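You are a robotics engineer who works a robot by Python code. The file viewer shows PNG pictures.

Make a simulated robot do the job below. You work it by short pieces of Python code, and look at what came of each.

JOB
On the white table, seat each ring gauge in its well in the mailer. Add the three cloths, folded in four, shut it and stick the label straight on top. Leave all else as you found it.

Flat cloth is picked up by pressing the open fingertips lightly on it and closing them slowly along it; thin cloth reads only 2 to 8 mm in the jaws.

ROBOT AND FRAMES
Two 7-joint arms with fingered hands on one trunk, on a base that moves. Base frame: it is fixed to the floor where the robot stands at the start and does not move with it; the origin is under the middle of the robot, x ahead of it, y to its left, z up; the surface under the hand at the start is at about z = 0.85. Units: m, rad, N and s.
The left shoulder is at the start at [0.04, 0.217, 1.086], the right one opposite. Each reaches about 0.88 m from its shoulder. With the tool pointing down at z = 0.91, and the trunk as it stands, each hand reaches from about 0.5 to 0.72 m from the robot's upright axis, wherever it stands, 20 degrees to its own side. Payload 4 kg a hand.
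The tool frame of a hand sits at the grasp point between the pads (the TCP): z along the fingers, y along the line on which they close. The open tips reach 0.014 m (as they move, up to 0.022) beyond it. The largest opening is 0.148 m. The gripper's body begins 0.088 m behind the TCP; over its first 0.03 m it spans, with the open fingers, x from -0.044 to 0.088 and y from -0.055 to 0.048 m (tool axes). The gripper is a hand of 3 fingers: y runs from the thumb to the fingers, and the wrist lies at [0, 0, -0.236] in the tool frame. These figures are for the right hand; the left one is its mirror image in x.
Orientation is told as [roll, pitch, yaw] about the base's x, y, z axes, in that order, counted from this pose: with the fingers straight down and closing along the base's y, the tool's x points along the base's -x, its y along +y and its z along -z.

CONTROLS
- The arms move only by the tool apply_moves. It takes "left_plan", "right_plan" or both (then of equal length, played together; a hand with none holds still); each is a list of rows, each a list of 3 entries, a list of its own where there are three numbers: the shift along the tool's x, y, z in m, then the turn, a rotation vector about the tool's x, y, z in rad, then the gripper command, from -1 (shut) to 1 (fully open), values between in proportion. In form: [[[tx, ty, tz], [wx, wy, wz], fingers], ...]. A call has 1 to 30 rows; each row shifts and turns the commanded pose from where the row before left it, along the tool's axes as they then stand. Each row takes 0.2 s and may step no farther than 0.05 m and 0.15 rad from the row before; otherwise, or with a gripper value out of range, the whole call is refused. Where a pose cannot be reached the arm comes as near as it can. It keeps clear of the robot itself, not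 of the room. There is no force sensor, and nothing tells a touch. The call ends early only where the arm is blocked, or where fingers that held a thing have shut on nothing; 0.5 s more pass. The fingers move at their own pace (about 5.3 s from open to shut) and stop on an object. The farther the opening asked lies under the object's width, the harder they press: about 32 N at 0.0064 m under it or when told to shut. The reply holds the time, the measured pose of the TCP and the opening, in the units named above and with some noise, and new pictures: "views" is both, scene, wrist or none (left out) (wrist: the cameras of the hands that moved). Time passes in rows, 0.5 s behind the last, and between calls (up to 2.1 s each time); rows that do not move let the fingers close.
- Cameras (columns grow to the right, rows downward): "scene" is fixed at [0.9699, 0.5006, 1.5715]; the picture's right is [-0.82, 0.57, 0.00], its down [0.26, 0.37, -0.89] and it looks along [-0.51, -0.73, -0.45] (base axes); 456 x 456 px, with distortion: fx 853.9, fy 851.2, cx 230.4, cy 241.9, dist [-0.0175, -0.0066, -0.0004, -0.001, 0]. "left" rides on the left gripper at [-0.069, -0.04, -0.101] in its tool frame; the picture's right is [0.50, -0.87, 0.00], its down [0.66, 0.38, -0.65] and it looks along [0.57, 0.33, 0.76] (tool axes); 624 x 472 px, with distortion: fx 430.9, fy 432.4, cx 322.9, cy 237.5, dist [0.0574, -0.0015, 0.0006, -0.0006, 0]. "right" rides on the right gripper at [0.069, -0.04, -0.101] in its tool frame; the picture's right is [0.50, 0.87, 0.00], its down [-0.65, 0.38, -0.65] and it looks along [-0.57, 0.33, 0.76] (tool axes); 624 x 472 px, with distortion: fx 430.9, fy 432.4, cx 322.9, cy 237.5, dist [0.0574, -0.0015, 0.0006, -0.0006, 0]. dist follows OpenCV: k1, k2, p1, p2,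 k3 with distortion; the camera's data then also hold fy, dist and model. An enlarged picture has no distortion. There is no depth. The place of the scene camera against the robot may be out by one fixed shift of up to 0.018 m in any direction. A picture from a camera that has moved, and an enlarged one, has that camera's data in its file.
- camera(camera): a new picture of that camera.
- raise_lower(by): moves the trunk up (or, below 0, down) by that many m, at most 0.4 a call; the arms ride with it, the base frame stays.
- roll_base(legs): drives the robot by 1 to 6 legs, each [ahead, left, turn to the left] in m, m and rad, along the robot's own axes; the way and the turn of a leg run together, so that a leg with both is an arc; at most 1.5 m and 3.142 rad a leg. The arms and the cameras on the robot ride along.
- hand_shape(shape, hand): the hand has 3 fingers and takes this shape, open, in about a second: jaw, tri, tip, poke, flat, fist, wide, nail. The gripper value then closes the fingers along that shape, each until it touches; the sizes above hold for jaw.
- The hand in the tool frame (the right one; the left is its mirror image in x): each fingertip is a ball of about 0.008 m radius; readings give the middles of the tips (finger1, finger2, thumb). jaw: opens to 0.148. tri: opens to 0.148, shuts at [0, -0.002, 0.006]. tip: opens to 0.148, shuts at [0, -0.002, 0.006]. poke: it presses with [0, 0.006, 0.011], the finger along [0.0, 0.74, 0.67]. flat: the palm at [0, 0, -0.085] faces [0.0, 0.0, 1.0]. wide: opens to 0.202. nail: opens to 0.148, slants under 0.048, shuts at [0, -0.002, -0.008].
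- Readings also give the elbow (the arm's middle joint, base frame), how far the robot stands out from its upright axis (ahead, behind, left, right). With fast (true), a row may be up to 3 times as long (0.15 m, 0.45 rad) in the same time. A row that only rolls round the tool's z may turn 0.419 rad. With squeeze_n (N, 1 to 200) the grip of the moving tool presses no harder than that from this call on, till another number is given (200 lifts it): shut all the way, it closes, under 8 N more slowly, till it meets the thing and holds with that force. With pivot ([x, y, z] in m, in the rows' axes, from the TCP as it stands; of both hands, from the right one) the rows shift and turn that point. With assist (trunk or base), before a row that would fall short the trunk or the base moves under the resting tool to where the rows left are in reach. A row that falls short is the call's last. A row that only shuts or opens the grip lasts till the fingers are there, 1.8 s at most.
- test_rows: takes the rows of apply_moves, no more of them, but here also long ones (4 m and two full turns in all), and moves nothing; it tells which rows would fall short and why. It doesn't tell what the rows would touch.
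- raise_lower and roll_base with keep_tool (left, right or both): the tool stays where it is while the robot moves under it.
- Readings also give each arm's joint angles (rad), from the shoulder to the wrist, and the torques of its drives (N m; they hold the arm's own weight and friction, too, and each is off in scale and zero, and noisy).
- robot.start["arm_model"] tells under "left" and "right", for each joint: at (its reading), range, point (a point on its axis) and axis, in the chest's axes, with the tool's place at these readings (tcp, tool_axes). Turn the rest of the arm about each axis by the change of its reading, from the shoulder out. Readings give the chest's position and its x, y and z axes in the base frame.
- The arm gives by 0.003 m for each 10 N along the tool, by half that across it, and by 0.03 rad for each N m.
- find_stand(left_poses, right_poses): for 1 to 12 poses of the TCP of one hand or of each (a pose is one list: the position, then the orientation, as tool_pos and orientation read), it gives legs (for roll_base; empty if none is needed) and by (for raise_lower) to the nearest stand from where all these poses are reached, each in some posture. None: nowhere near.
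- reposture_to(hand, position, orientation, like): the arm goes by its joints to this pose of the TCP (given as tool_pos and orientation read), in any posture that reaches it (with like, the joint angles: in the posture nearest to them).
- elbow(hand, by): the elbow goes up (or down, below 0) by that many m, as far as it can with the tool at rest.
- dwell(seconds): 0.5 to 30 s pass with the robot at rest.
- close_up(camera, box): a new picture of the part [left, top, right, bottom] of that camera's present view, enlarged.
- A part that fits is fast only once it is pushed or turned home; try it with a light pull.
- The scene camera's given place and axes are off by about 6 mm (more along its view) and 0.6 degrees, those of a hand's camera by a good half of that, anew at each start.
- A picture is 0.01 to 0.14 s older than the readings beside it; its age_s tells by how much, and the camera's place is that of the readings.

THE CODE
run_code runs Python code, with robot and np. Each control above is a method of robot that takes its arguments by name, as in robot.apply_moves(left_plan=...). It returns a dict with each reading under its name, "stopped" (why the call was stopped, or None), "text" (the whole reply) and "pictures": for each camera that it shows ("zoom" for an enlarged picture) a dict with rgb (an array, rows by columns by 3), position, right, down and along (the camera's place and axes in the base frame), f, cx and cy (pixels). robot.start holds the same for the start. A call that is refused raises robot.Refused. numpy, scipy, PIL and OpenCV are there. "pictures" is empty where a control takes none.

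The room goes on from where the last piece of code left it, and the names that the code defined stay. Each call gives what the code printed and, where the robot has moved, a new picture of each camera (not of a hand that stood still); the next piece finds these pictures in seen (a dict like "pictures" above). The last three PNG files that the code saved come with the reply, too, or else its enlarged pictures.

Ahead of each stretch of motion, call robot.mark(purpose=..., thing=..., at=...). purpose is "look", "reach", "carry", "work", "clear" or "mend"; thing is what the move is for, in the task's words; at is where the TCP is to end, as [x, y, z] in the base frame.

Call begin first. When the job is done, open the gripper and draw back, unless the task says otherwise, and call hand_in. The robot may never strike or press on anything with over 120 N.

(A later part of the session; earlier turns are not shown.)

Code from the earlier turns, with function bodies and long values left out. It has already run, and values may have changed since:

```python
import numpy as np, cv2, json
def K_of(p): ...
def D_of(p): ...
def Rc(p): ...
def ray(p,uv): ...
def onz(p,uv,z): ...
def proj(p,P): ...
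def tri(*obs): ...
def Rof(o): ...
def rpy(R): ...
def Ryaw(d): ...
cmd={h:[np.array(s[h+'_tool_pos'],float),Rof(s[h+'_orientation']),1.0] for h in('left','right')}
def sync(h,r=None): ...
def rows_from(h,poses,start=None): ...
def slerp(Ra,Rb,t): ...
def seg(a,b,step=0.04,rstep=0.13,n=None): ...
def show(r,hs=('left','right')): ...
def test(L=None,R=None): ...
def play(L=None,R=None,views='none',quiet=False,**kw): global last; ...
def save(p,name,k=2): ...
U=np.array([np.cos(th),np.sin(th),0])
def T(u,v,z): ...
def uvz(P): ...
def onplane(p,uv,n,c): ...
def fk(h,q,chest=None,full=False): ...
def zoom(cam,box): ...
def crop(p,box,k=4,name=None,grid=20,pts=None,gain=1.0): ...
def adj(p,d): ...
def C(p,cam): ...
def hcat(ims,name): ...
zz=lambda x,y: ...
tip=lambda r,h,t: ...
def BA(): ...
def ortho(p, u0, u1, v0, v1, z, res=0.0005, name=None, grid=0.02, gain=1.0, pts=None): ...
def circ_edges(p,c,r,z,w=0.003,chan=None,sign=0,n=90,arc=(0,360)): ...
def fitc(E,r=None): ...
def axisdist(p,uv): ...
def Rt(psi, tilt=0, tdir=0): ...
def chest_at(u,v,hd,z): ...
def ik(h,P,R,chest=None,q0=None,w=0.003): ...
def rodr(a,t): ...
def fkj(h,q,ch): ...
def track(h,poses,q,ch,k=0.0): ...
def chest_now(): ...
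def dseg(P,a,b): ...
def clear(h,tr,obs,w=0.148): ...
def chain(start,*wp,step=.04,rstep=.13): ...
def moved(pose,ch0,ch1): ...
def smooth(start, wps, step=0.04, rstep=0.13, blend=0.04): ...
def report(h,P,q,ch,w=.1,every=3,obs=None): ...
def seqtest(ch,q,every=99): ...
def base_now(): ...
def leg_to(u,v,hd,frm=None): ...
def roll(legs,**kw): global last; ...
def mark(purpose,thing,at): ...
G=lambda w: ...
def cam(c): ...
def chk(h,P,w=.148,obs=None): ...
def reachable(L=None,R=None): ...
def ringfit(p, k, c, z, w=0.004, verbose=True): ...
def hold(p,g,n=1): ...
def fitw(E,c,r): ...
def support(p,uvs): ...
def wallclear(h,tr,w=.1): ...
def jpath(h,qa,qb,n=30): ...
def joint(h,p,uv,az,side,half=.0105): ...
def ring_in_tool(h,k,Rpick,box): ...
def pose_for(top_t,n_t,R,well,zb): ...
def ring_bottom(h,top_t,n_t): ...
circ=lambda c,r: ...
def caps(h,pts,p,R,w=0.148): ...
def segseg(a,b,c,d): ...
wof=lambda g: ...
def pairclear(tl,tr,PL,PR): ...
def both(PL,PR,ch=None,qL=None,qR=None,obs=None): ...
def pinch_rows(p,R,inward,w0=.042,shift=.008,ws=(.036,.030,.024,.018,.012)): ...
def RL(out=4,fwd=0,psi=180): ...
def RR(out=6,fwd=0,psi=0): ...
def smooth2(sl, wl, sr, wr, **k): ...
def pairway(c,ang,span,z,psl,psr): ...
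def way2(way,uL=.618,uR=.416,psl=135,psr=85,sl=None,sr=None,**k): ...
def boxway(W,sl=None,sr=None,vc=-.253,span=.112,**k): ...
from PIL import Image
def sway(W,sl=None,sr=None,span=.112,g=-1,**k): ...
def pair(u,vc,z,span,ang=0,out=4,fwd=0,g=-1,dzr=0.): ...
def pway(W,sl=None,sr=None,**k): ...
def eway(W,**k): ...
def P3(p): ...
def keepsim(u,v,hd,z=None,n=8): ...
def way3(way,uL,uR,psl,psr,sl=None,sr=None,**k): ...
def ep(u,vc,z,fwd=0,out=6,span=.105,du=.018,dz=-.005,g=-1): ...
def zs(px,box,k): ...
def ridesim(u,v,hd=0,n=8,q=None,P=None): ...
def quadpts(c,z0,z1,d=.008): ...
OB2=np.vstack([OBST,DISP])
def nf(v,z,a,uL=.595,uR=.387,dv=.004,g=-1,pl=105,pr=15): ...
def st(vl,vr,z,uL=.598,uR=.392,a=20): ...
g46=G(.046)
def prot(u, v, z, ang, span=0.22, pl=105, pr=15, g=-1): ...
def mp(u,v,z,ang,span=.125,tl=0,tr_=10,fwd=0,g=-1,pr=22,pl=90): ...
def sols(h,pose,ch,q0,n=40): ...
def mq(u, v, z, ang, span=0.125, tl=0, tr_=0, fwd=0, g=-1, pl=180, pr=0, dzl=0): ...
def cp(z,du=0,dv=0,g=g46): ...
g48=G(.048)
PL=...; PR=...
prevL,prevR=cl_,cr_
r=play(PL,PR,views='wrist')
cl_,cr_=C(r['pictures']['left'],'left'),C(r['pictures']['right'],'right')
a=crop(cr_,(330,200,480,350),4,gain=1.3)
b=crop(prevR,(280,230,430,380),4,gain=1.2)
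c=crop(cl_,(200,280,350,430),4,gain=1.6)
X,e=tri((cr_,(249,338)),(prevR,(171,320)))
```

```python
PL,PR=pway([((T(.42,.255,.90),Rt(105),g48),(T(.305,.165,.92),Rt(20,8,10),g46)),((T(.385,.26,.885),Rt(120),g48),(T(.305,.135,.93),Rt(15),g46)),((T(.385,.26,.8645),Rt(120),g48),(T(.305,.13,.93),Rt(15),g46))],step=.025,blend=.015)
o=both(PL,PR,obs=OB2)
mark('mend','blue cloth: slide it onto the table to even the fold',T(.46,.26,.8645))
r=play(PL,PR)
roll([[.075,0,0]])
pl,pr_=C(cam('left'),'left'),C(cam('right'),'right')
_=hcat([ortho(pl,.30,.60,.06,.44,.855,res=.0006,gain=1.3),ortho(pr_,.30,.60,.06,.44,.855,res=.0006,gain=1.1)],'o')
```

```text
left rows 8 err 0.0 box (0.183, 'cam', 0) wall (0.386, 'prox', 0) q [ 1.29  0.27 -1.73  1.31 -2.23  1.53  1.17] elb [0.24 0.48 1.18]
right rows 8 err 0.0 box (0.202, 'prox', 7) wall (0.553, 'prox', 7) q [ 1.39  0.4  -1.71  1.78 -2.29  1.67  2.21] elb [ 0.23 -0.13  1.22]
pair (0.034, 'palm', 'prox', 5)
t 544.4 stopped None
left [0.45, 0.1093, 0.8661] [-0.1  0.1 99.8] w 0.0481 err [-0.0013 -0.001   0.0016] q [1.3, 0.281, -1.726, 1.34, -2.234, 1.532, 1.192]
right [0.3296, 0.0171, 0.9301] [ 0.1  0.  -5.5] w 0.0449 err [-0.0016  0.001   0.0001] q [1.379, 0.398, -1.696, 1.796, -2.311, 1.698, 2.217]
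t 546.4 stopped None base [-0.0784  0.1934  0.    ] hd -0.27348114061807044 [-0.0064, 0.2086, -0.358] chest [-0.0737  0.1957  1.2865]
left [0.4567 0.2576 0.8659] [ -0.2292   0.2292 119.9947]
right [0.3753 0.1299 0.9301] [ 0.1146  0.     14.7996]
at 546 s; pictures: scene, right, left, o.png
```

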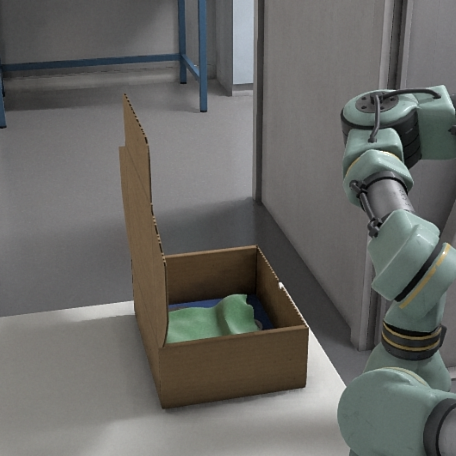

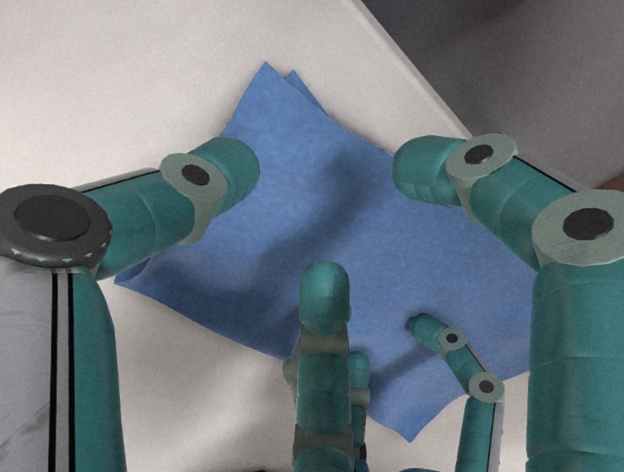

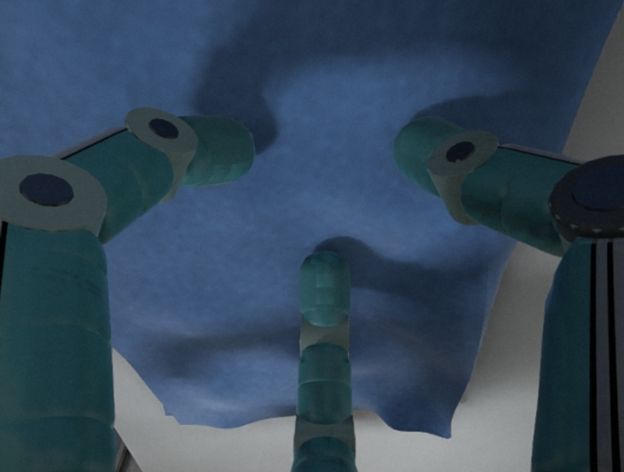

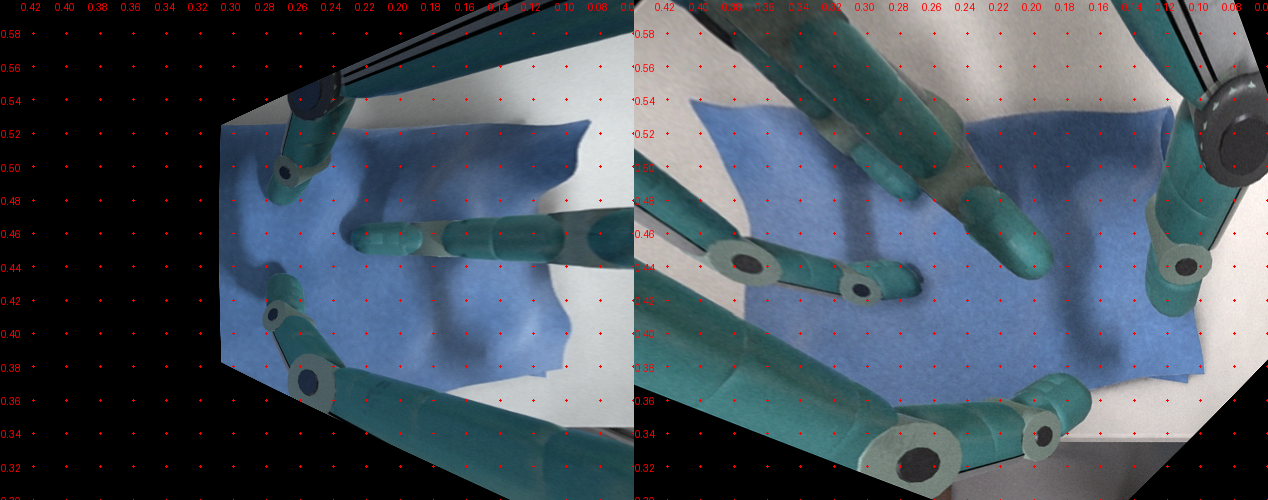

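```python
PL=smooth(cmd['left'],[(T(.455,.262,.89),Rt(122),g48),(T(.41,.345,.935),Rt(165),g46)],step=.03,blend=.015)
o=both(PL,[tuple(cmd['right'])]*len(PL),obs=OB2)
mark('mend','blue cloth: the top sheet\'s left corner',PL[-1][0])
r=play(PL,None,views='wrist')
pl,pr_=C(r['pictures']['left'],'left'),C(cam('right'),'right')
_=hcat([ortho(pl,.30,.60,.06,.44,.855,res=.0006,gain=1.3),ortho(pr_,.30,.60,.06,.44,.855,res=.0006,gain=1.1)],'o')
```

```text
left rows 8 err 0.0 box (0.175, 'prox', 0) wall (0.393, 'prox', 0) q [ 1.34  0.58 -1.6   1.73 -2.33  1.74  1.95] elb [0.28 0.59 1.21]
right rows 8 err 0.0001 box (0.188, 'prox', 0) wall (0.482, 'prox', 0) q [ 1.37  0.4  -1.7   1.78 -2.31  1.69  2.2 ] elb [ 0.3  -0.14  1.22]
pair (0.041, 'palm', 'prox', 0)
t 548.6 stopped None
left [0.5046, 0.1822, 0.935] [  0.    0.1 144.9] w 0.0458 err [0.0004 0.0009 0.    ] q [1.337, 0.592, -1.595, 1.756, -2.337, 1.749, 1.958]
at 549 s; pictures: scene, left, o.png
```

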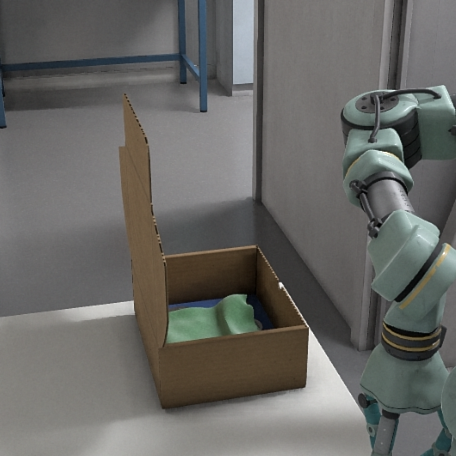

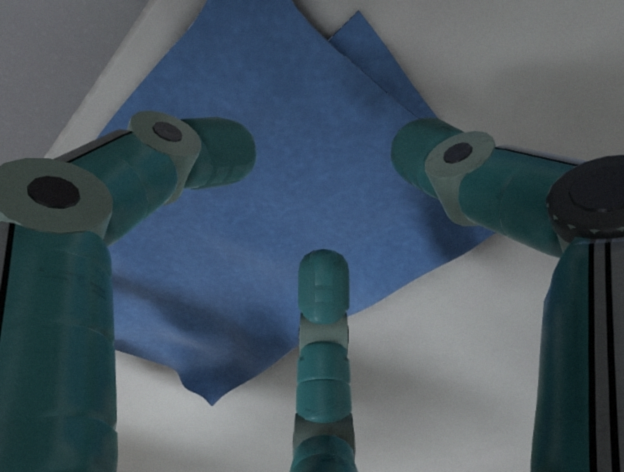

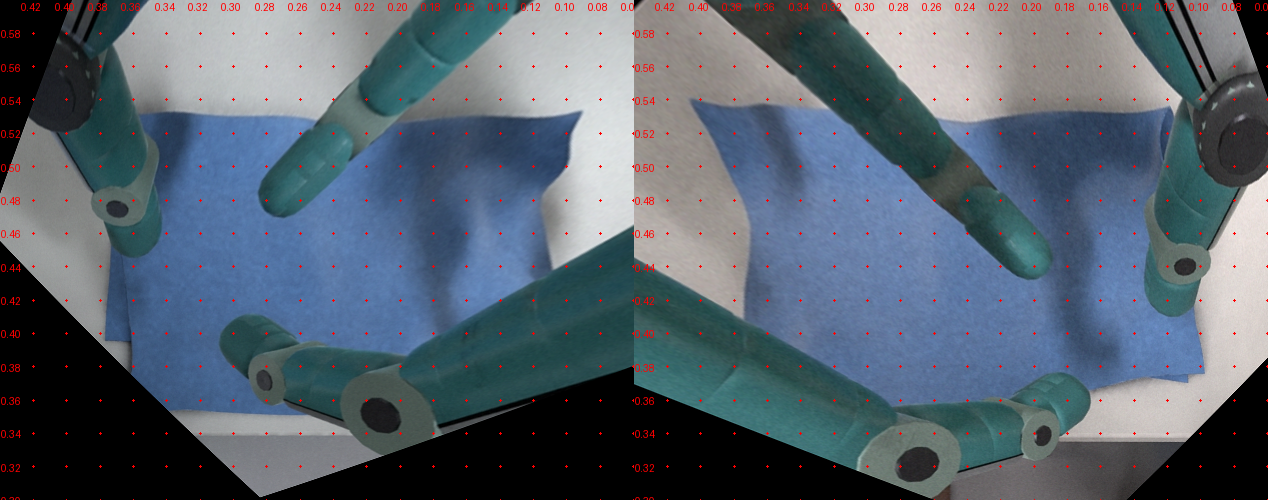

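```python
def tc(z,d=0.,g=g46): return (T(.371+d*.7,.343-d,z),Rt(165),g),(T(.392+d*.7,.120+d,z),Rt(21),g)
PL,PR=pway([tc(.89),tc(.8615)],step=.03,blend=.015)
o=both(PL,PR,obs=OB2)
mark('mend','blue cloth: the top sheet\'s corners',PR[-1][0])
r=play(PL,PR,views='wrist')
```

```text
left rows 4 err 0.0 box (0.233, 'prox', 0) wall (0.426, 'elbow', 2) q [ 1.18  0.59 -1.63  1.79 -2.45  1.65  2.07] elb [0.26 0.59 1.16]
right rows 4 err 0.0 box (0.159, 'fore1', 3) wall (0.47, 'wrist', 2) q [ 1.27  0.38 -1.75  1.62 -2.33  1.55  2.05] elb [ 0.29 -0.13  1.18]
pair (0.113, 'wrist', 'wrist', 0)
t 549.9 stopped None
left [0.4669, 0.1929, 0.8651] [  0.1   0.5 144.8] w 0.0464 err [-0.0001 -0.0001  0.0036] q [1.18, 0.602, -1.625, 1.81, -2.459, 1.651, 2.073]
right [0.4102, -0.0222, 0.8652] [ 0.1 -0.4  0.8] w 0.0458 err [0.0009 0.0013 0.0037] q [1.276, 0.382, -1.74, 1.639, -2.34, 1.564, 2.058]
at 550 s; pictures: scene, right, left
```

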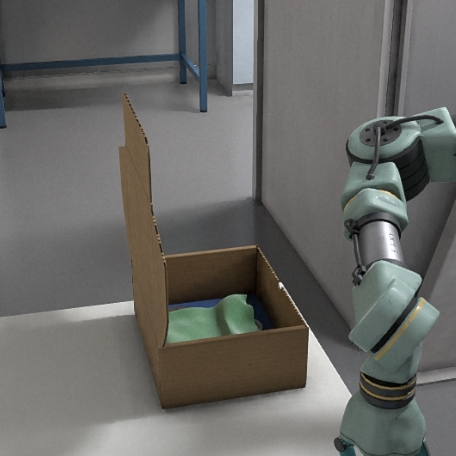

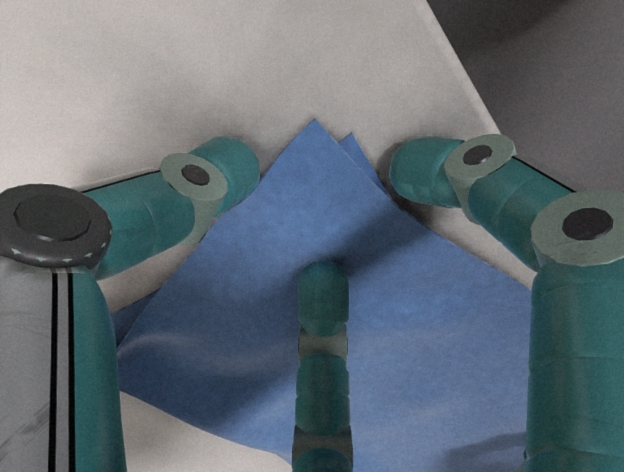

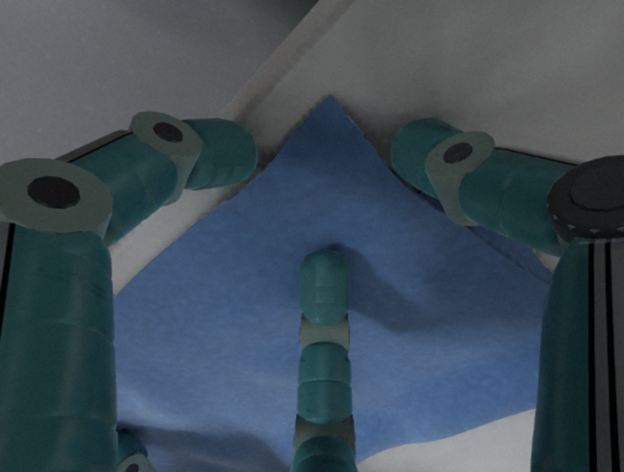

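```python
N=8;L=[];R=[]
for i in range(1,N+1):
    t=i/N;a,b=tc(.8618,.007*t,G(.046*(1-t)) if i<N else -1);L.append(a);R.append(b)
L+=hold(L[-1],-1,1);R+=hold(R[-1],-1,1)
PL,PR=pway([((T(.39,.337,.90),Rt(165),-1),(T(.405,.127,.90),Rt(20),-1))],sl=L[-1],sr=R[-1],step=.012)
mark('mend','blue cloth: pinch the top sheet\'s corners and lift',PR[-1][0])
r=play(L+PL,R+PR,views='wrist')
```

```text
t 553.1 stopped None
left [0.4829, 0.1811, 0.9002] [  0.    0.1 144.8] w 0.0116 err [0.0002 0.0003 0.0002] q [1.257, 0.581, -1.606, 1.791, -2.403, 1.714, 2.026]
right [0.4245, -0.0208, 0.8995] [ 0.   0.1 -0.3] w 0.0107 err [ 0.0006  0.0006 -0.0005] q [1.34, 0.367, -1.716, 1.634, -2.293, 1.627, 2.039]
at 554 s; pictures: scene, right, left
```

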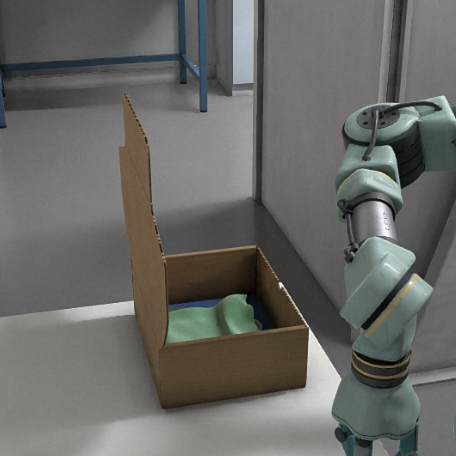

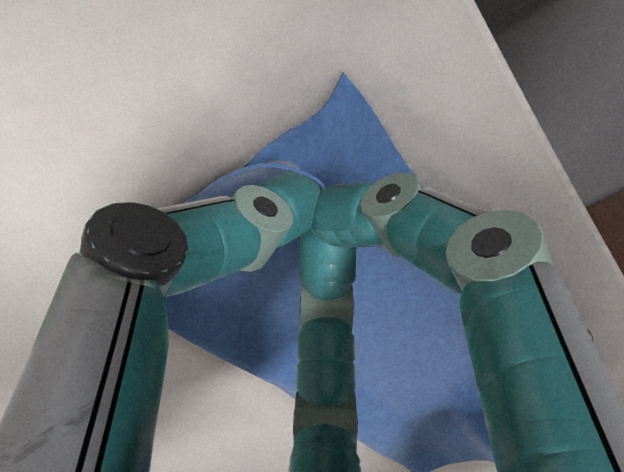

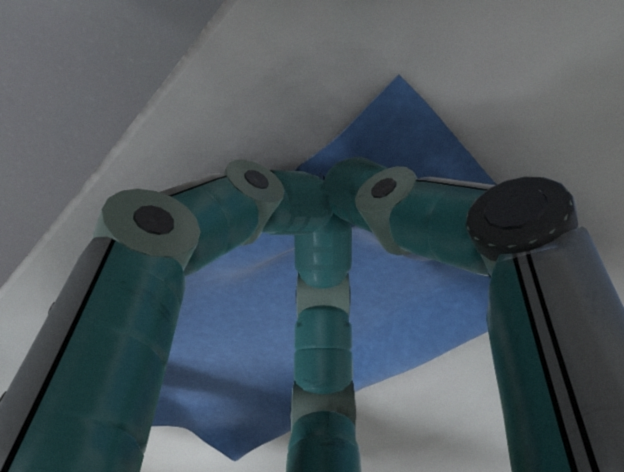

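```python
pl,pr_=C(r['pictures']['left'],'left'),C(r['pictures']['right'],'right')
print('lower L',uvz(onz(pl,(399,74),.852)),'lower R',uvz(onz(pr_,(343,72),.852)))
zl=zoom('left',[220,120,440,290]);zr=zoom('right',[220,120,440,290])
_=hcat([Image.fromarray(np.clip(zl['rgb']*1.7,0,255).astype(np.uint8)),Image.fromarray(np.clip(zr['rgb']*1.3,0,255).astype(np.uint8))],'o')
```

```text
lower L [0.3933 0.3694 0.852 ] lower R [0.3821 0.1104 0.852 ]
at 558 s; pictures: o.png
```

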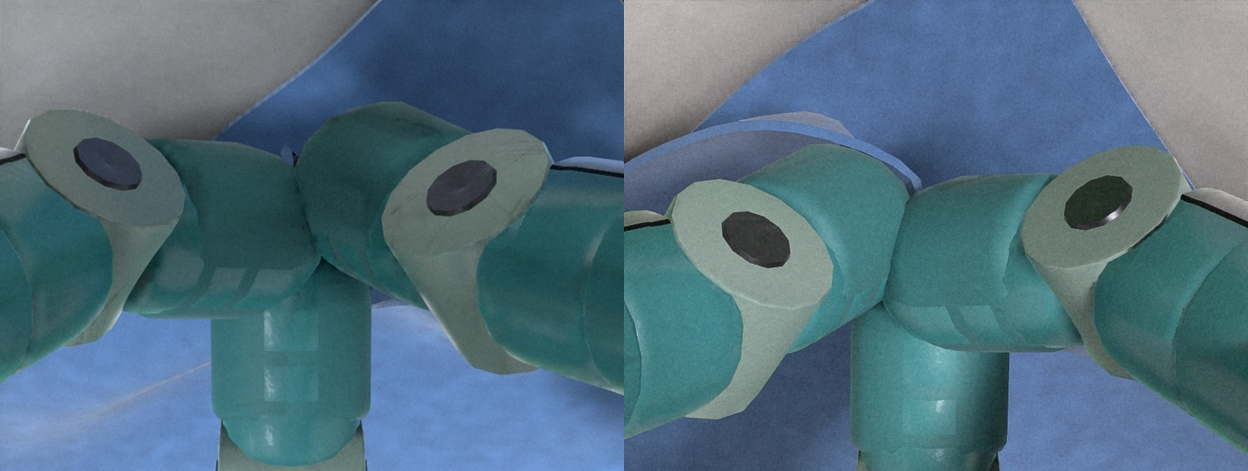

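```python
def tp(u,z,vc=.24,span=.22,sk=.005,g=-1,fwd=0): return (T(u+sk,vc+span/2,z),RL(0,fwd,165),g),(T(u-sk,vc-span/2,z),RR(0,fwd,18),g)
PL,PR=pway([tp(.45,.962,.237,.216,0),tp(.53,1.003),tp(.585,.99),tp(.597,.972)],step=.025,blend=.02)
o=both(PL,PR,obs=OB2)
mark('mend','blue cloth: peel the top sheet to move the crease to the middle',PR[-1][0])
if max(x[1] for t in o for x in t)<.002: r=play(PL,PR,views='wrist')
```

```text
left rows 12 err 0.0004 box (0.068, 'fing', 11) wall (0.256, 'prox', 11) q [ 1.45 -0.01 -1.61  0.19 -2.1   1.74  0.98] elb [0.33 0.38 1.24]
right rows 12 err 0.0072 box (0.11, 'cam', 11) wall (0.275, 'prox', 11) q [ 1.46 -0.11 -1.71  0.29 -2.    1.72  1.13] elb [0.32 0.05 1.24]
pair (0.106, 'wrist', 'wrist', 0)
at 558 s; pictures: none, as the robot has not moved
```

```python
PL,PR=pway([tp(.45,.962,.237,.216,0),tp(.53,1.003,fwd=4),tp(.585,.99,fwd=9),tp(.597,.972,fwd=11)],step=.025,blend=.02)
o=both(PL,PR,obs=OB2)
if max(x[1] for t in o for x in t)<.002:
    r=play(PL,PR,views='wrist')
    pl,pr_=C(r['pictures']['left'],'left'),C(r['pictures']['right'],'right')
    _=hcat([ortho(pl,.34,.68,.06,.44,.853,res=.0006,gain=1.3),ortho(pr_,.34,.68,.06,.44,.853,res=.0006,gain=1.1)],'o')
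```

```text
left rows 12 err 0.0 box (0.067, 'fing', 11) wall (0.262, 'fing', 11) q [ 1.42  0.3  -1.54  0.93 -2.26  1.57  1.51] elb [0.32 0.49 1.23]
right rows 12 err 0.0 box (0.119, 'cam', 11) wall (0.274, 'fing', 11) q [ 1.46  0.12 -1.66  0.87 -2.17  1.53  1.59] elb [ 0.33 -0.03  1.24]
pair (0.106, 'wrist', 'wrist', 0)
t 563.2 stopped None
left [0.6869, 0.12, 0.9714] [ -2.9  10.5 144.4] w 0.0116 err [ 0.0009  0.0006 -0.0006] q [1.426, 0.318, -1.545, 0.969, -2.264, 1.578, 1.522]
right [0.6015, -0.083, 0.972] [ -3.4 -10.6  -2. ] w 0.0107 err [0.0012 0.0005 0.    ] q [1.468, 0.131, -1.658, 0.906, -2.182, 1.532, 1.614]
at 564 s; pictures: scene, right, left, o.png
```

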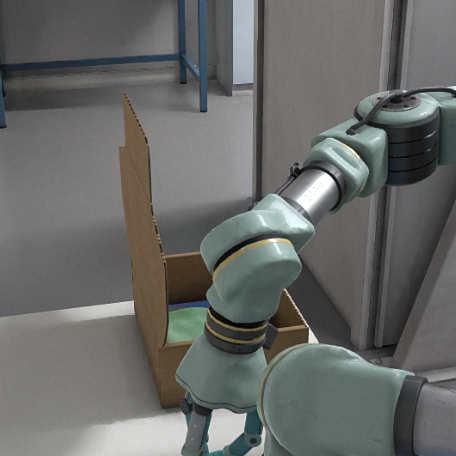

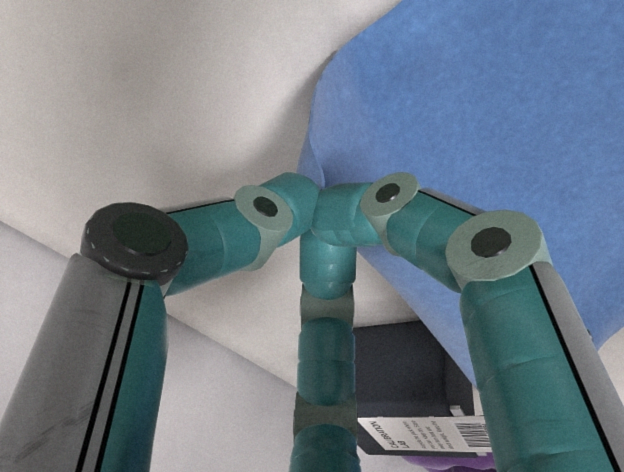

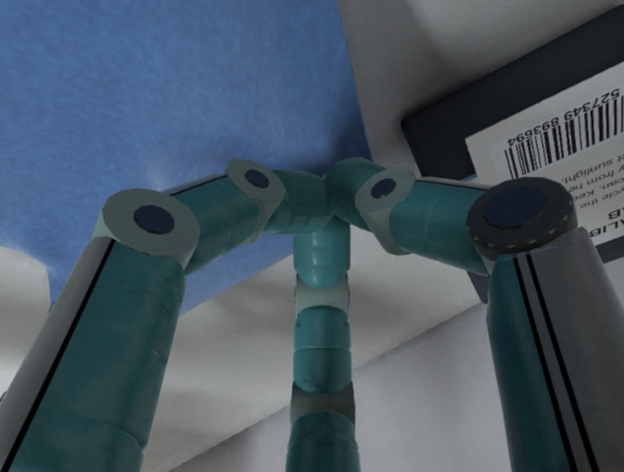

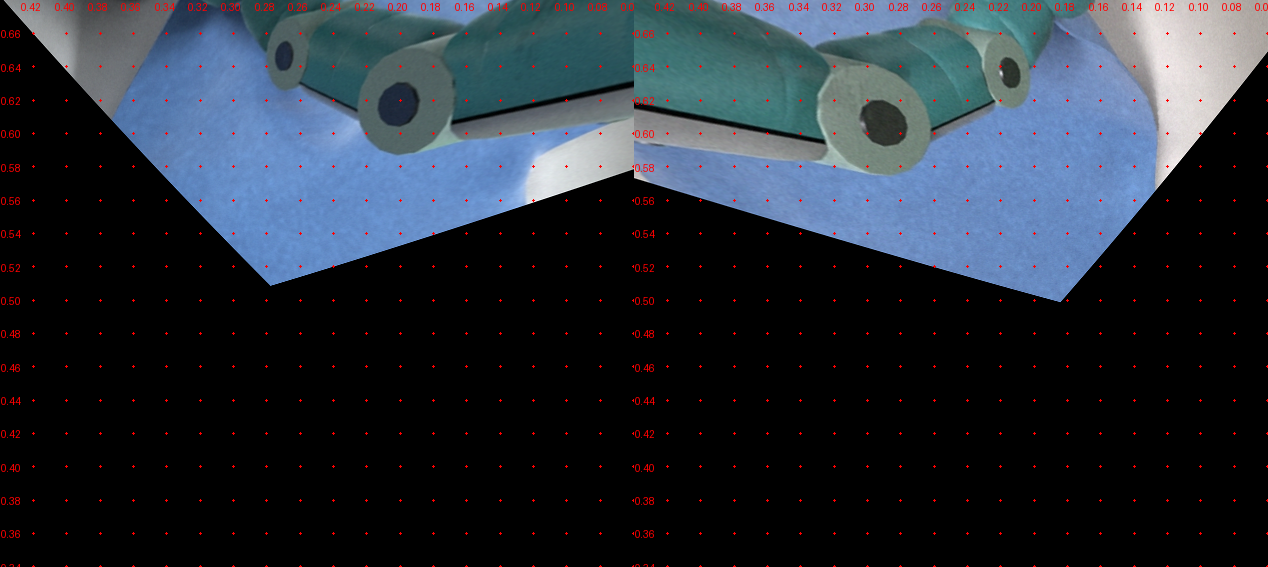

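```python
PL,PR=pway([tp(.55,.995,fwd=5),tp(.485,.978),tp(.44,.942)],step=.022,blend=.02)
mark('work','blue cloth: fold in half, corners on corners',PR[-1][0])
r=play(PL,PR,views='wrist')
pl,pr_=C(r['pictures']['left'],'left'),C(r['pictures']['right'],'right')
_=hcat([ortho(pl,.34,.68,.06,.44,.853,res=.0006,gain=1.3),ortho(pr_,.34,.68,.06,.44,.853,res=.0006,gain=1.1)],'o')
```

```text
t 567.5 stopped None
left [0.5393, 0.1746, 0.9419] [ -0.1  -0.1 144.8] w 0.0113 err [ 0.0005  0.0007 -0.0001] q [1.363, 0.553, -1.59, 1.606, -2.293, 1.745, 1.843]
right [0.4538, -0.0289, 0.9421] [ 0.  -0.2 -2.4] w 0.0107 err [0.0007 0.0001 0.0001] q [1.424, 0.344, -1.689, 1.553, -2.222, 1.676, 1.977]
at 568 s; pictures: scene, right, left, o.png
```

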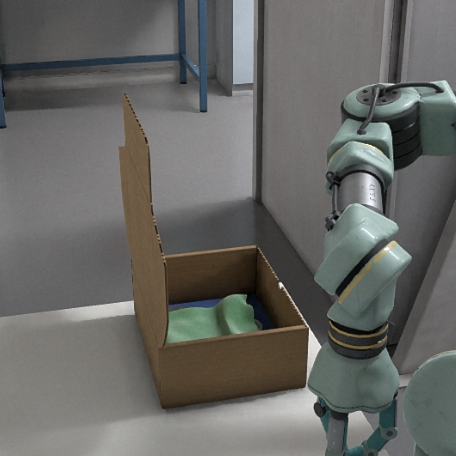

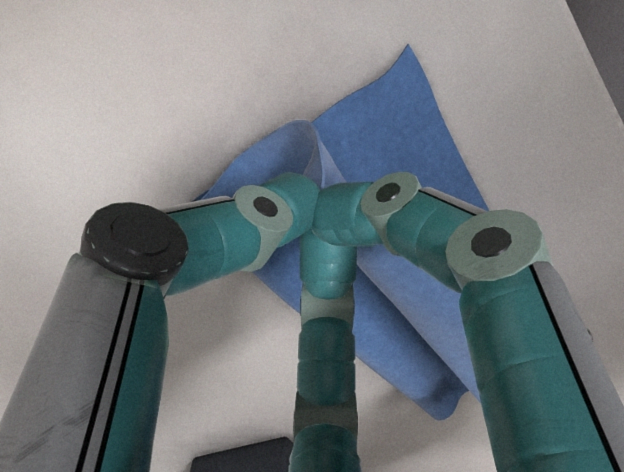

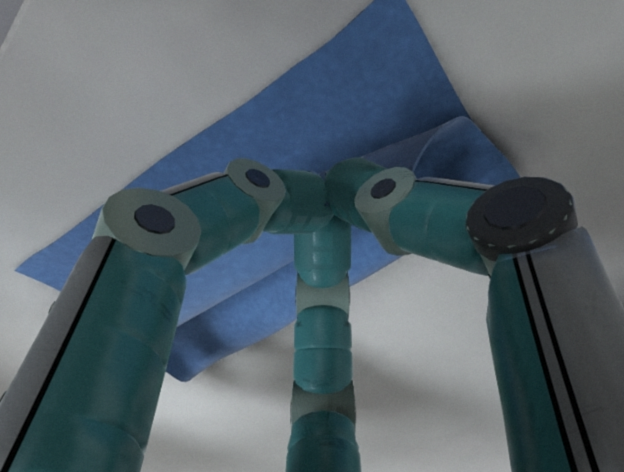

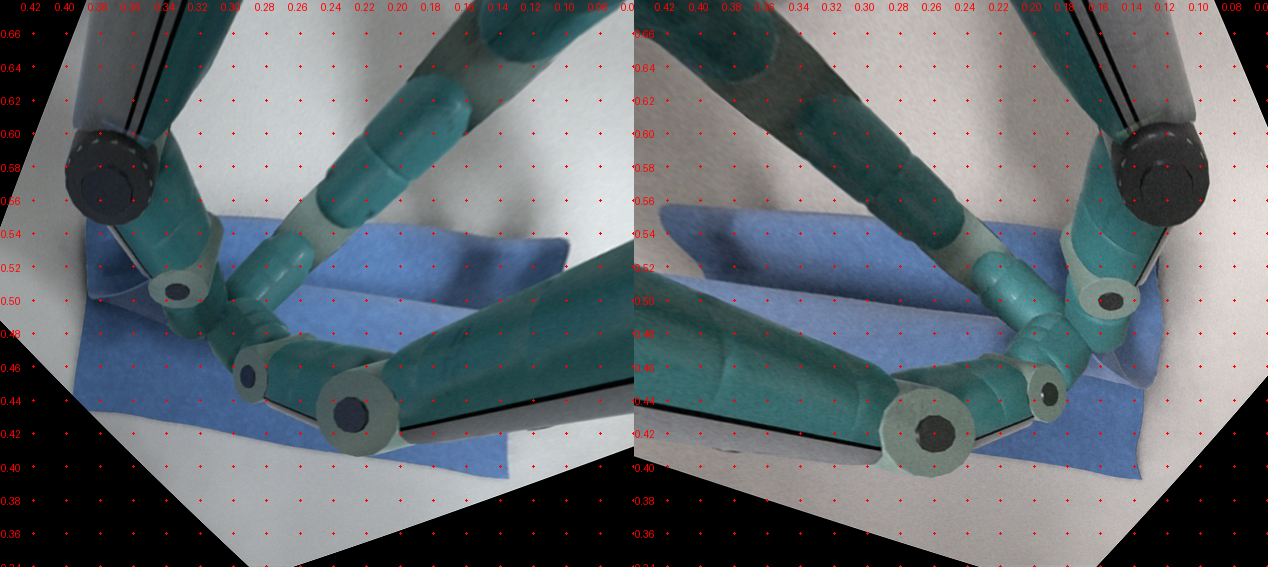

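```python
cLr=uvz(onz(pr_,(408,43),.852));cLr2=uvz(onz(pl,(14,269),.852));print(cLr,cLr2,[uvz(onz(pl,p,.852)).round(3) for p in[(375,0),(405,0),(465,112)]])
def fr(O,a):
    e=np.array([np.cos(np.radians(a)),np.sin(np.radians(a))]);n=np.array([-e[1],e[0]])
    def f(x,h,y=0.,span=.22,fwd=0,g=-1,pl=165,pr=18):
        A=O+e*x+n*(y+span/2);B=O+e*x+n*(y-span/2);z=.859+h
        return (T(A[0],A[1],z),RL(0,fwd,pl+a),g),(T(B[0],B[1],z),RR(0,fwd,pr+a),g)
    return f
F=fr(np.array([.414,.266]),-9)
PL,PR=pway([F(.10,.108,-.012,fwd=3),F(.17,.118,-.006,fwd=9),F(.212,.112,-.006,fwd=14),F(.212,.095,-.006,fwd=14),F(.16,.113,0,fwd=9),F(.10,.098,0,fwd=3),F(.06,.062,0)],step=.022,blend=.012)
o=both(PL,PR,obs=OB2)
```

```text
[0.3932 0.1359 0.852 ] [0.3928 0.1347 0.852 ] [array([0.435, 0.388, 0.852]), array([0.443, 0.396, 0.852]), array([0.5  , 0.388, 0.852])]
left rows 21 err 0.0001 box (0.046, 'fing', 10) wall (0.232, 'fing', 10) q [ 1.35  0.48 -1.61  1.34 -2.23  1.66  1.53] elb [0.29 0.56 1.21]
right rows 21 err 0.0 box (0.113, 'prox', 10) wall (0.255, 'fing', 10) q [ 1.37  0.26 -1.67  1.38 -2.23  1.66  2.05] elb [ 0.31 -0.09  1.21]
pair (0.114, 'wrist', 'wrist', 4)
at 568 s; pictures: none, as the robot has not moved
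```

```python
PL,PR=pway([F(.10,.108,-.012,fwd=3),F(.17,.118,-.006,fwd=9),F(.212,.112,-.006,fwd=14),F(.212,.095,-.006,fwd=14)],step=.022,blend=.012)
mark('mend','blue cloth: move the crease to the middle',PR[-1][0])
r=play(PL,PR,views='wrist')
pl,pr_=C(r['pictures']['left'],'left'),C(r['pictures']['right'],'right')
_=hcat([ortho(pl,.44,.72,.06,.44,.853,res=.0006,gain=1.3),ortho(pr_,.44,.72,.06,.44,.853,res=.0006,gain=1.1)],'o')
```

```text
t 573.0 stopped None
left [0.7175, 0.0943, 0.954] [ -5.7  12.6 135.1] w 0.0093 err [0.0012 0.0015 0.    ] q [1.405, 0.171, -1.548, 0.663, -2.21, 1.45, 1.267]
right [0.6098, -0.0985, 0.9537] [ -2.4 -14.  -11. ] w 0.0107 err [ 0.0011  0.0006 -0.0003] q [1.422, 0.147, -1.63, 0.895, -2.243, 1.464, 1.789]
at 574 s; pictures: scene, right, left, o.png
```

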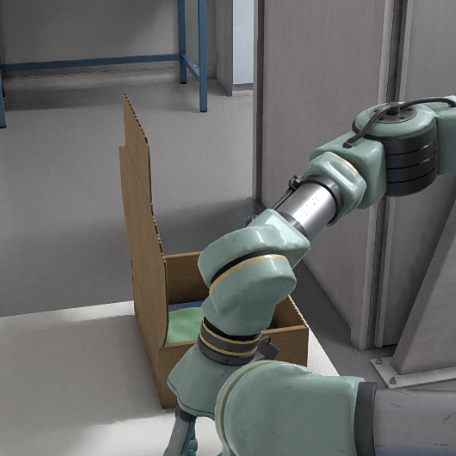

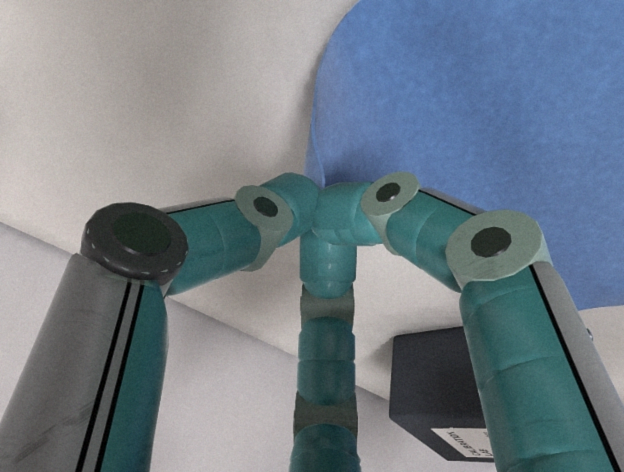

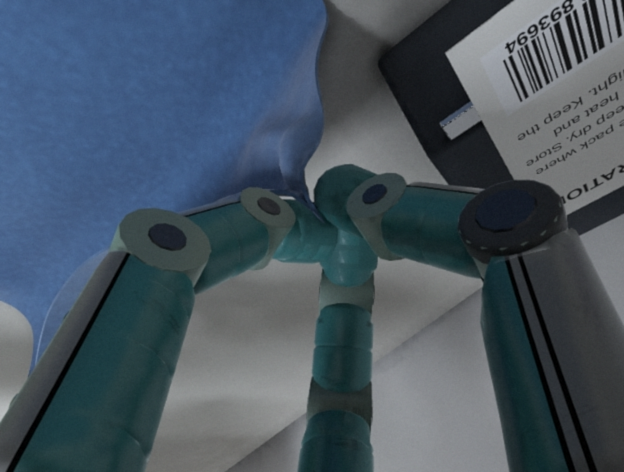

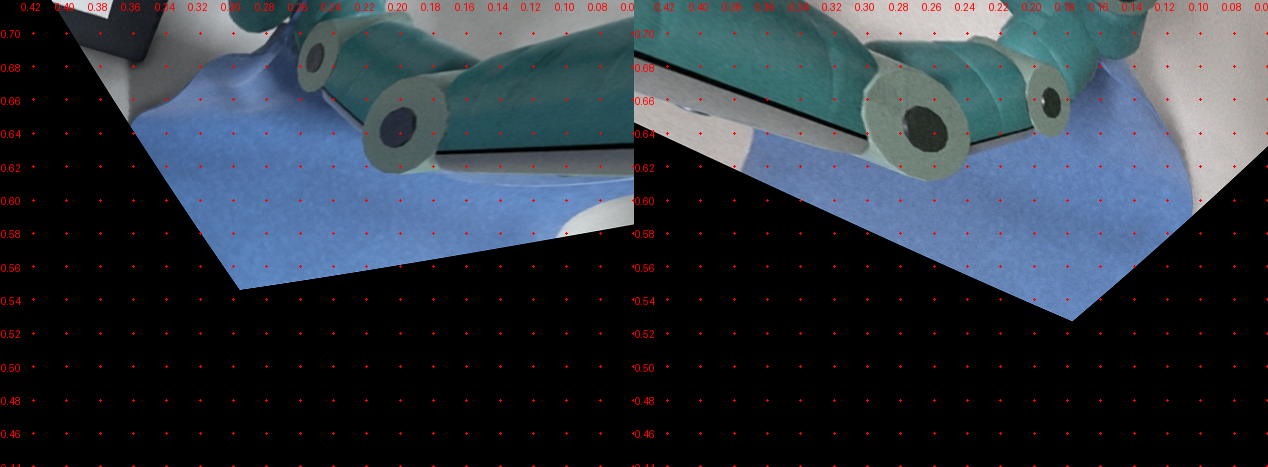

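```python
PL,PR=pway([F(.16,.110,0,fwd=9),F(.10,.096,0,fwd=3),F(.055,.06,0)],step=.02,blend=.012)
mark('work','blue cloth: fold in half, corners on corners',PR[-1][0])
r=play(PL,PR,views='wrist')
pl,pr_=C(r['pictures']['left'],'left'),C(r['pictures']['right'],'right')
_=hcat([ortho(pl,.34,.68,.06,.44,.853,res=.0006,gain=1.3),ortho(pr_,.34,.68,.06,.44,.853,res=.0006,gain=1.1)],'o')
```

```text
t 578.2 stopped None
left [0.5834, 0.1759, 0.919] [ -0.2   0.1 135.7] w 0.009 err [0.001 0.001 0.   ] q [1.358, 0.506, -1.625, 1.388, -2.234, 1.653, 1.562]
right [0.4752, -0.0164, 0.9186] [  0.    0.  -11.2] w 0.0107 err [ 0.0005  0.0006 -0.0004] q [1.374, 0.267, -1.676, 1.415, -2.243, 1.658, 2.084]
at 578 s; pictures: scene, right, left, o.png
```

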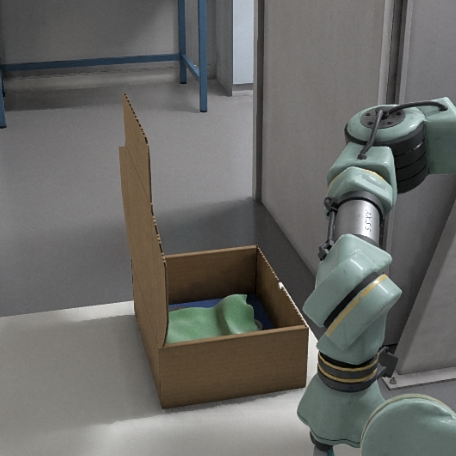

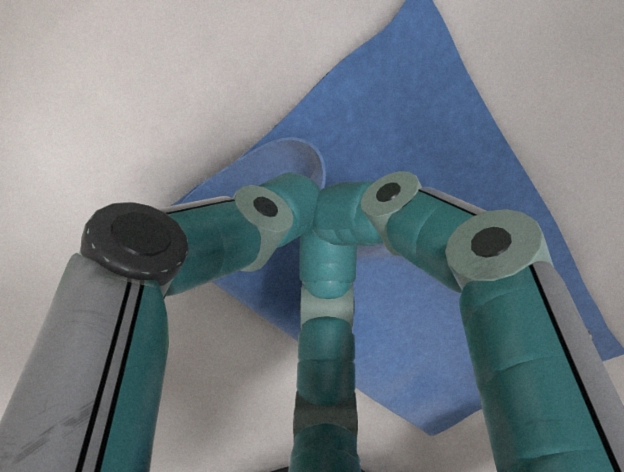

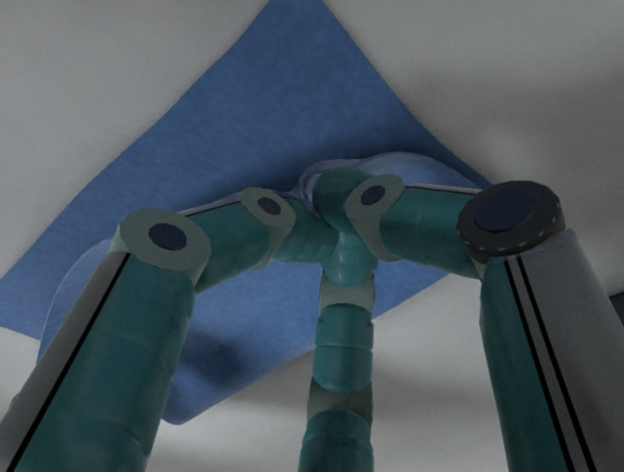

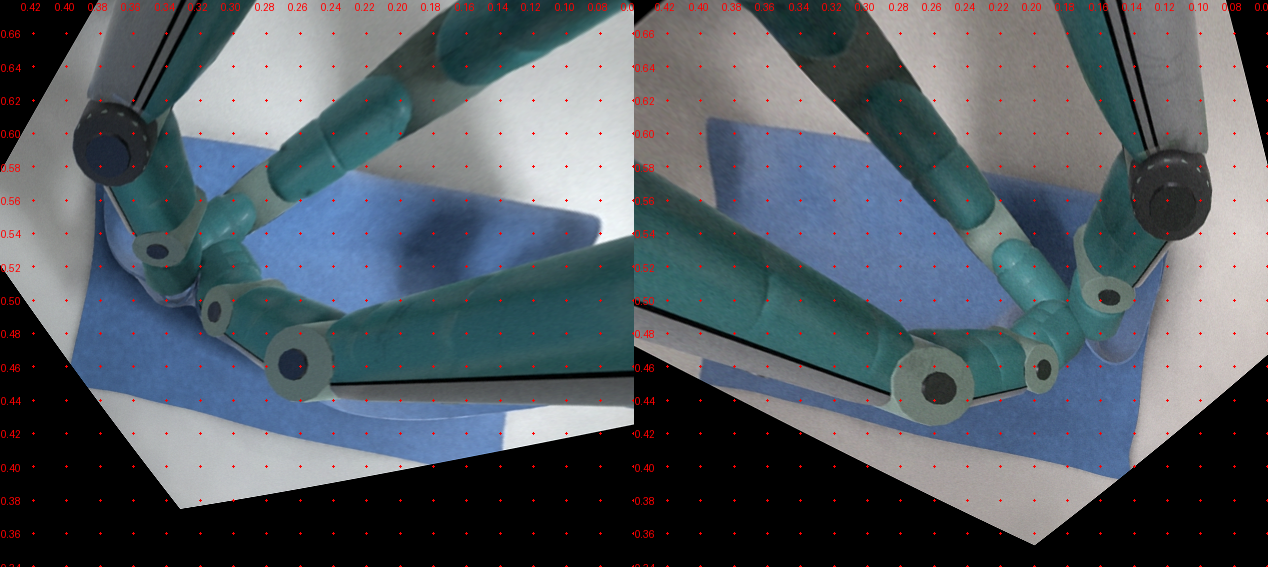

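```python
F=fr(np.array([.421,.270]),-12.5)
PL,PR=pway([F(.036,.038,0,.222),F(.024,.016,0,.224)],step=.012,blend=.012)
mark('work','blue cloth: fold in half, corners on corners',PR[-1][0])
r=play(PL,PR,views='wrist')
pl,pr_=C(r['pictures']['left'],'left'),C(r['pictures']['right'],'right')
_=hcat([ortho(pl,.34,.68,.06,.44,.855,res=.0006,gain=1.3),ortho(pr_,.34,.68,.06,.44,.855,res=.0006,gain=1.1)],'o')
```

```text
t 580.0 stopped None
left [0.5702, 0.1894, 0.8751] [  0.    0.  132.2] w 0.009 err [0.0008 0.0011 0.0001] q [1.276, 0.529, -1.635, 1.405, -2.26, 1.573, 1.545]
right [0.4485, 0.0013, 0.8746] [  0.    0.1 -14.7] w 0.0093 err [ 0.0005  0.0013 -0.0004] q [1.279, 0.269, -1.689, 1.48, -2.325, 1.62, 2.243]
at 580 s; pictures: scene, right, left, o.png
```

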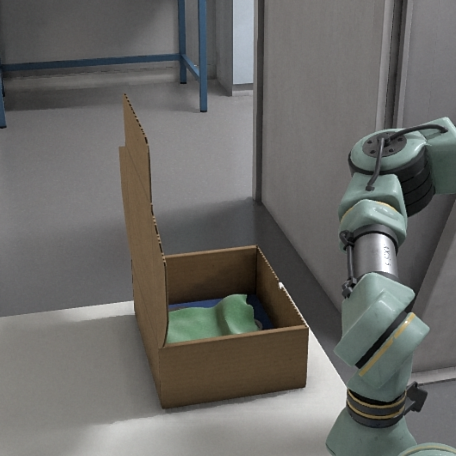

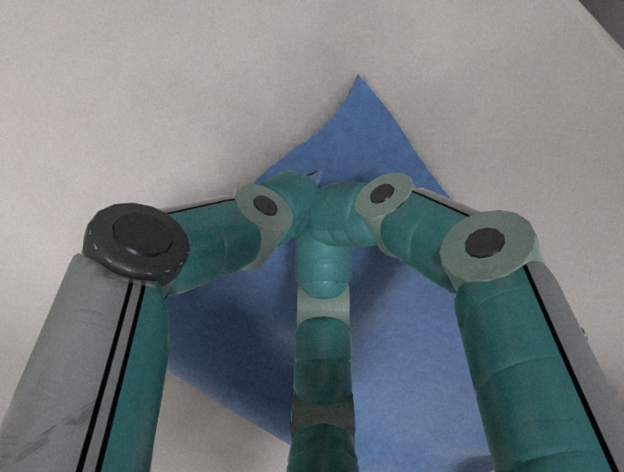

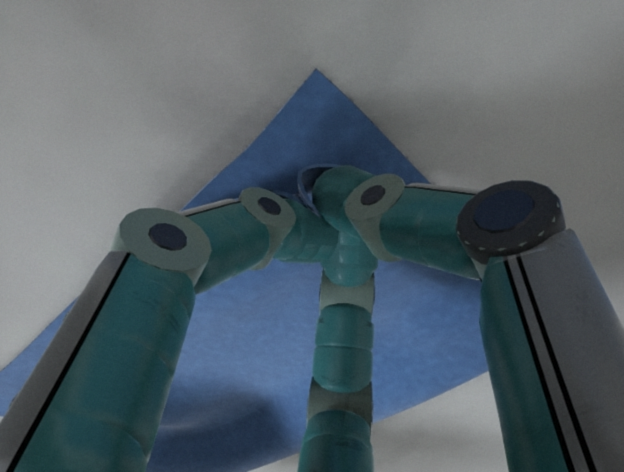

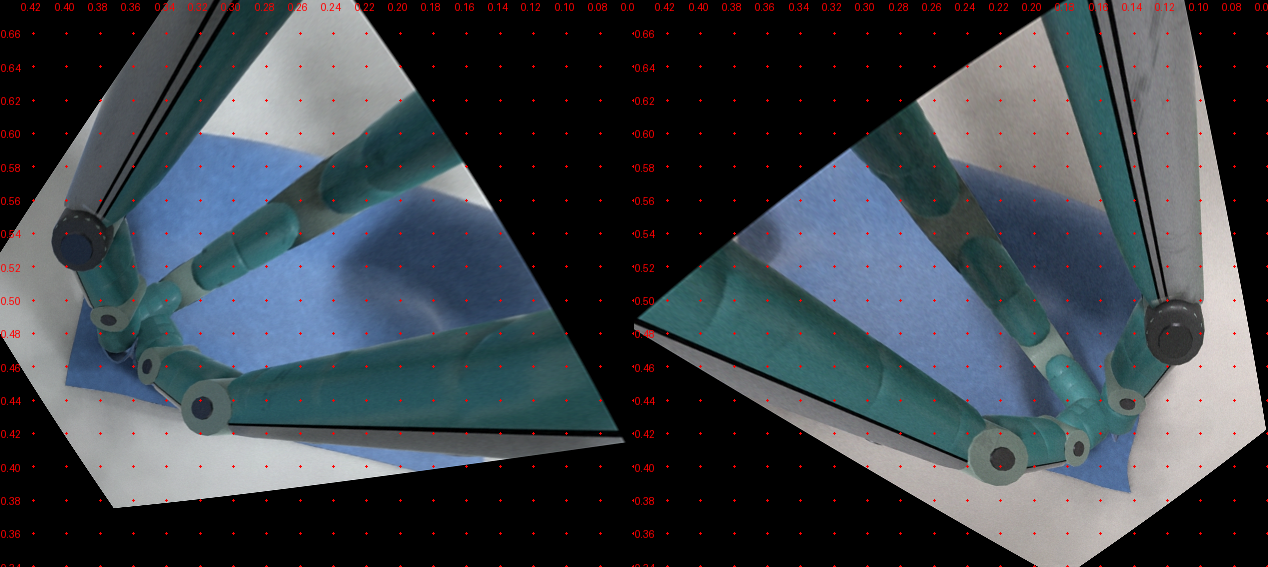

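```python
F0=fr(np.array([.392,.265]),0)
PL,PR=pway([F0(.024,.013,0,.224)],step=.008)
mark('work','blue cloth: draw its open edge just over the table edge',T(.352,.153,.872))
r=play(PL,PR)
roll([leg_to(-.14,.195,0)])
pl,pr_=C(cam('left'),'left'),C(cam('right'),'right')
_=hcat([ortho(pl,.28,.56,.06,.44,.853,res=.0006,gain=1.3),ortho(pr_,.28,.56,.06,.44,.853,res=.0006,gain=1.1)],'o')
```

```text
STOPPED t: 582.4
left_tool_pos: [0.5215, 0.2106, 0.872]
left_orientation: [0.003, -0.002, 2.524]
left_grip_width: 0.0
left_shape: jaw
left_fingertips: [[-0.0038, 0.0035, 0.0076], [0.009, 0.0033, 0.0086], [-0.0006, -0.0085, 0.0094]]
left_joint angles: [1.222, 0.627, -1.609, 1.653, -2.361, 1.616, 1.895]
left_joint torques: [10.13, 4.82, 6.74, 1.76, -0.13, -0.01, 0.12]
left_elbow: [0.449, 0.475, 1.179]
right_tool_pos: [0.4436, 0.0003, 0.8723]
right_orientation: [-0.003, 0.004, -0.044]
right_grip_width: 0.0093
right_shape: jaw
right_fingertips: [[0.003, 0.0006, 0.0012], [-0.0061, 0.0018, 0.002], [-0.0001, -0.0102, 0.0046]]
right_joint angles: [1.297, 0.274, -1.726, 1.497, -2.299, 1.587, 2.059]
right_joint torques: [20.25, 0.47, 5.59, 2.69, -0.1, -0.27, -0.48]
right_elbow: [0.253, -0.193, 1.185]
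left joints allow a turn about the tool's z of: [5.061, -1.396]
right joints allow a turn about the tool's z of: [1.222, -5.236]
trunk travel left (down, up): [-0.457, 0.049]
robot x, y, heading: [-0.0065, 0.2086, -0.358]
stands out: [0.56, 0.28, 0.48, 0.35]
chest position: [-0.0005, 0.2101, 1.2865]
chest axes: [[0.9362, -0.3514, -0.0049], [0.3514, 0.9362, -0.0007], [0.0048, -0.001, 1.0]]
stopped in row 8 (left hand): the held thing left the tool; the commanded pose is now the measured one
t 582.4 stopped stopped in row 8 (left hand): the held thing left the tool; the commanded pose is now the measured one
left [0.5215, 0.2106, 0.872] [  0.2  -0.1 144.6] w 0.0 err [0. 0. 0.] q [1.222, 0.627, -1.609, 1.653, -2.361, 1.616, 1.895]
right [0.4436, 0.0003, 0.8723] [-0.2  0.2 -2.5] w 0.0093 err [0. 0. 0.] q [1.297, 0.274, -1.726, 1.497, -2.299, 1.587, 2.059]
t 584.3 stopped None base [-0.1397  0.1996  0.    ] hd 0.0021357728254005476 [-0.0618, 0.2357, -0.358] chest [-0.1334  0.198   1.2865]
left [0.3549 0.3816 0.871 ] [  0.2865  -0.2292 165.201 ]
right [0.3558 0.1579 0.871 ] [-0.1146  0.2865 18.1228]
at 584 s; pictures: scene, right, left, o.png
```

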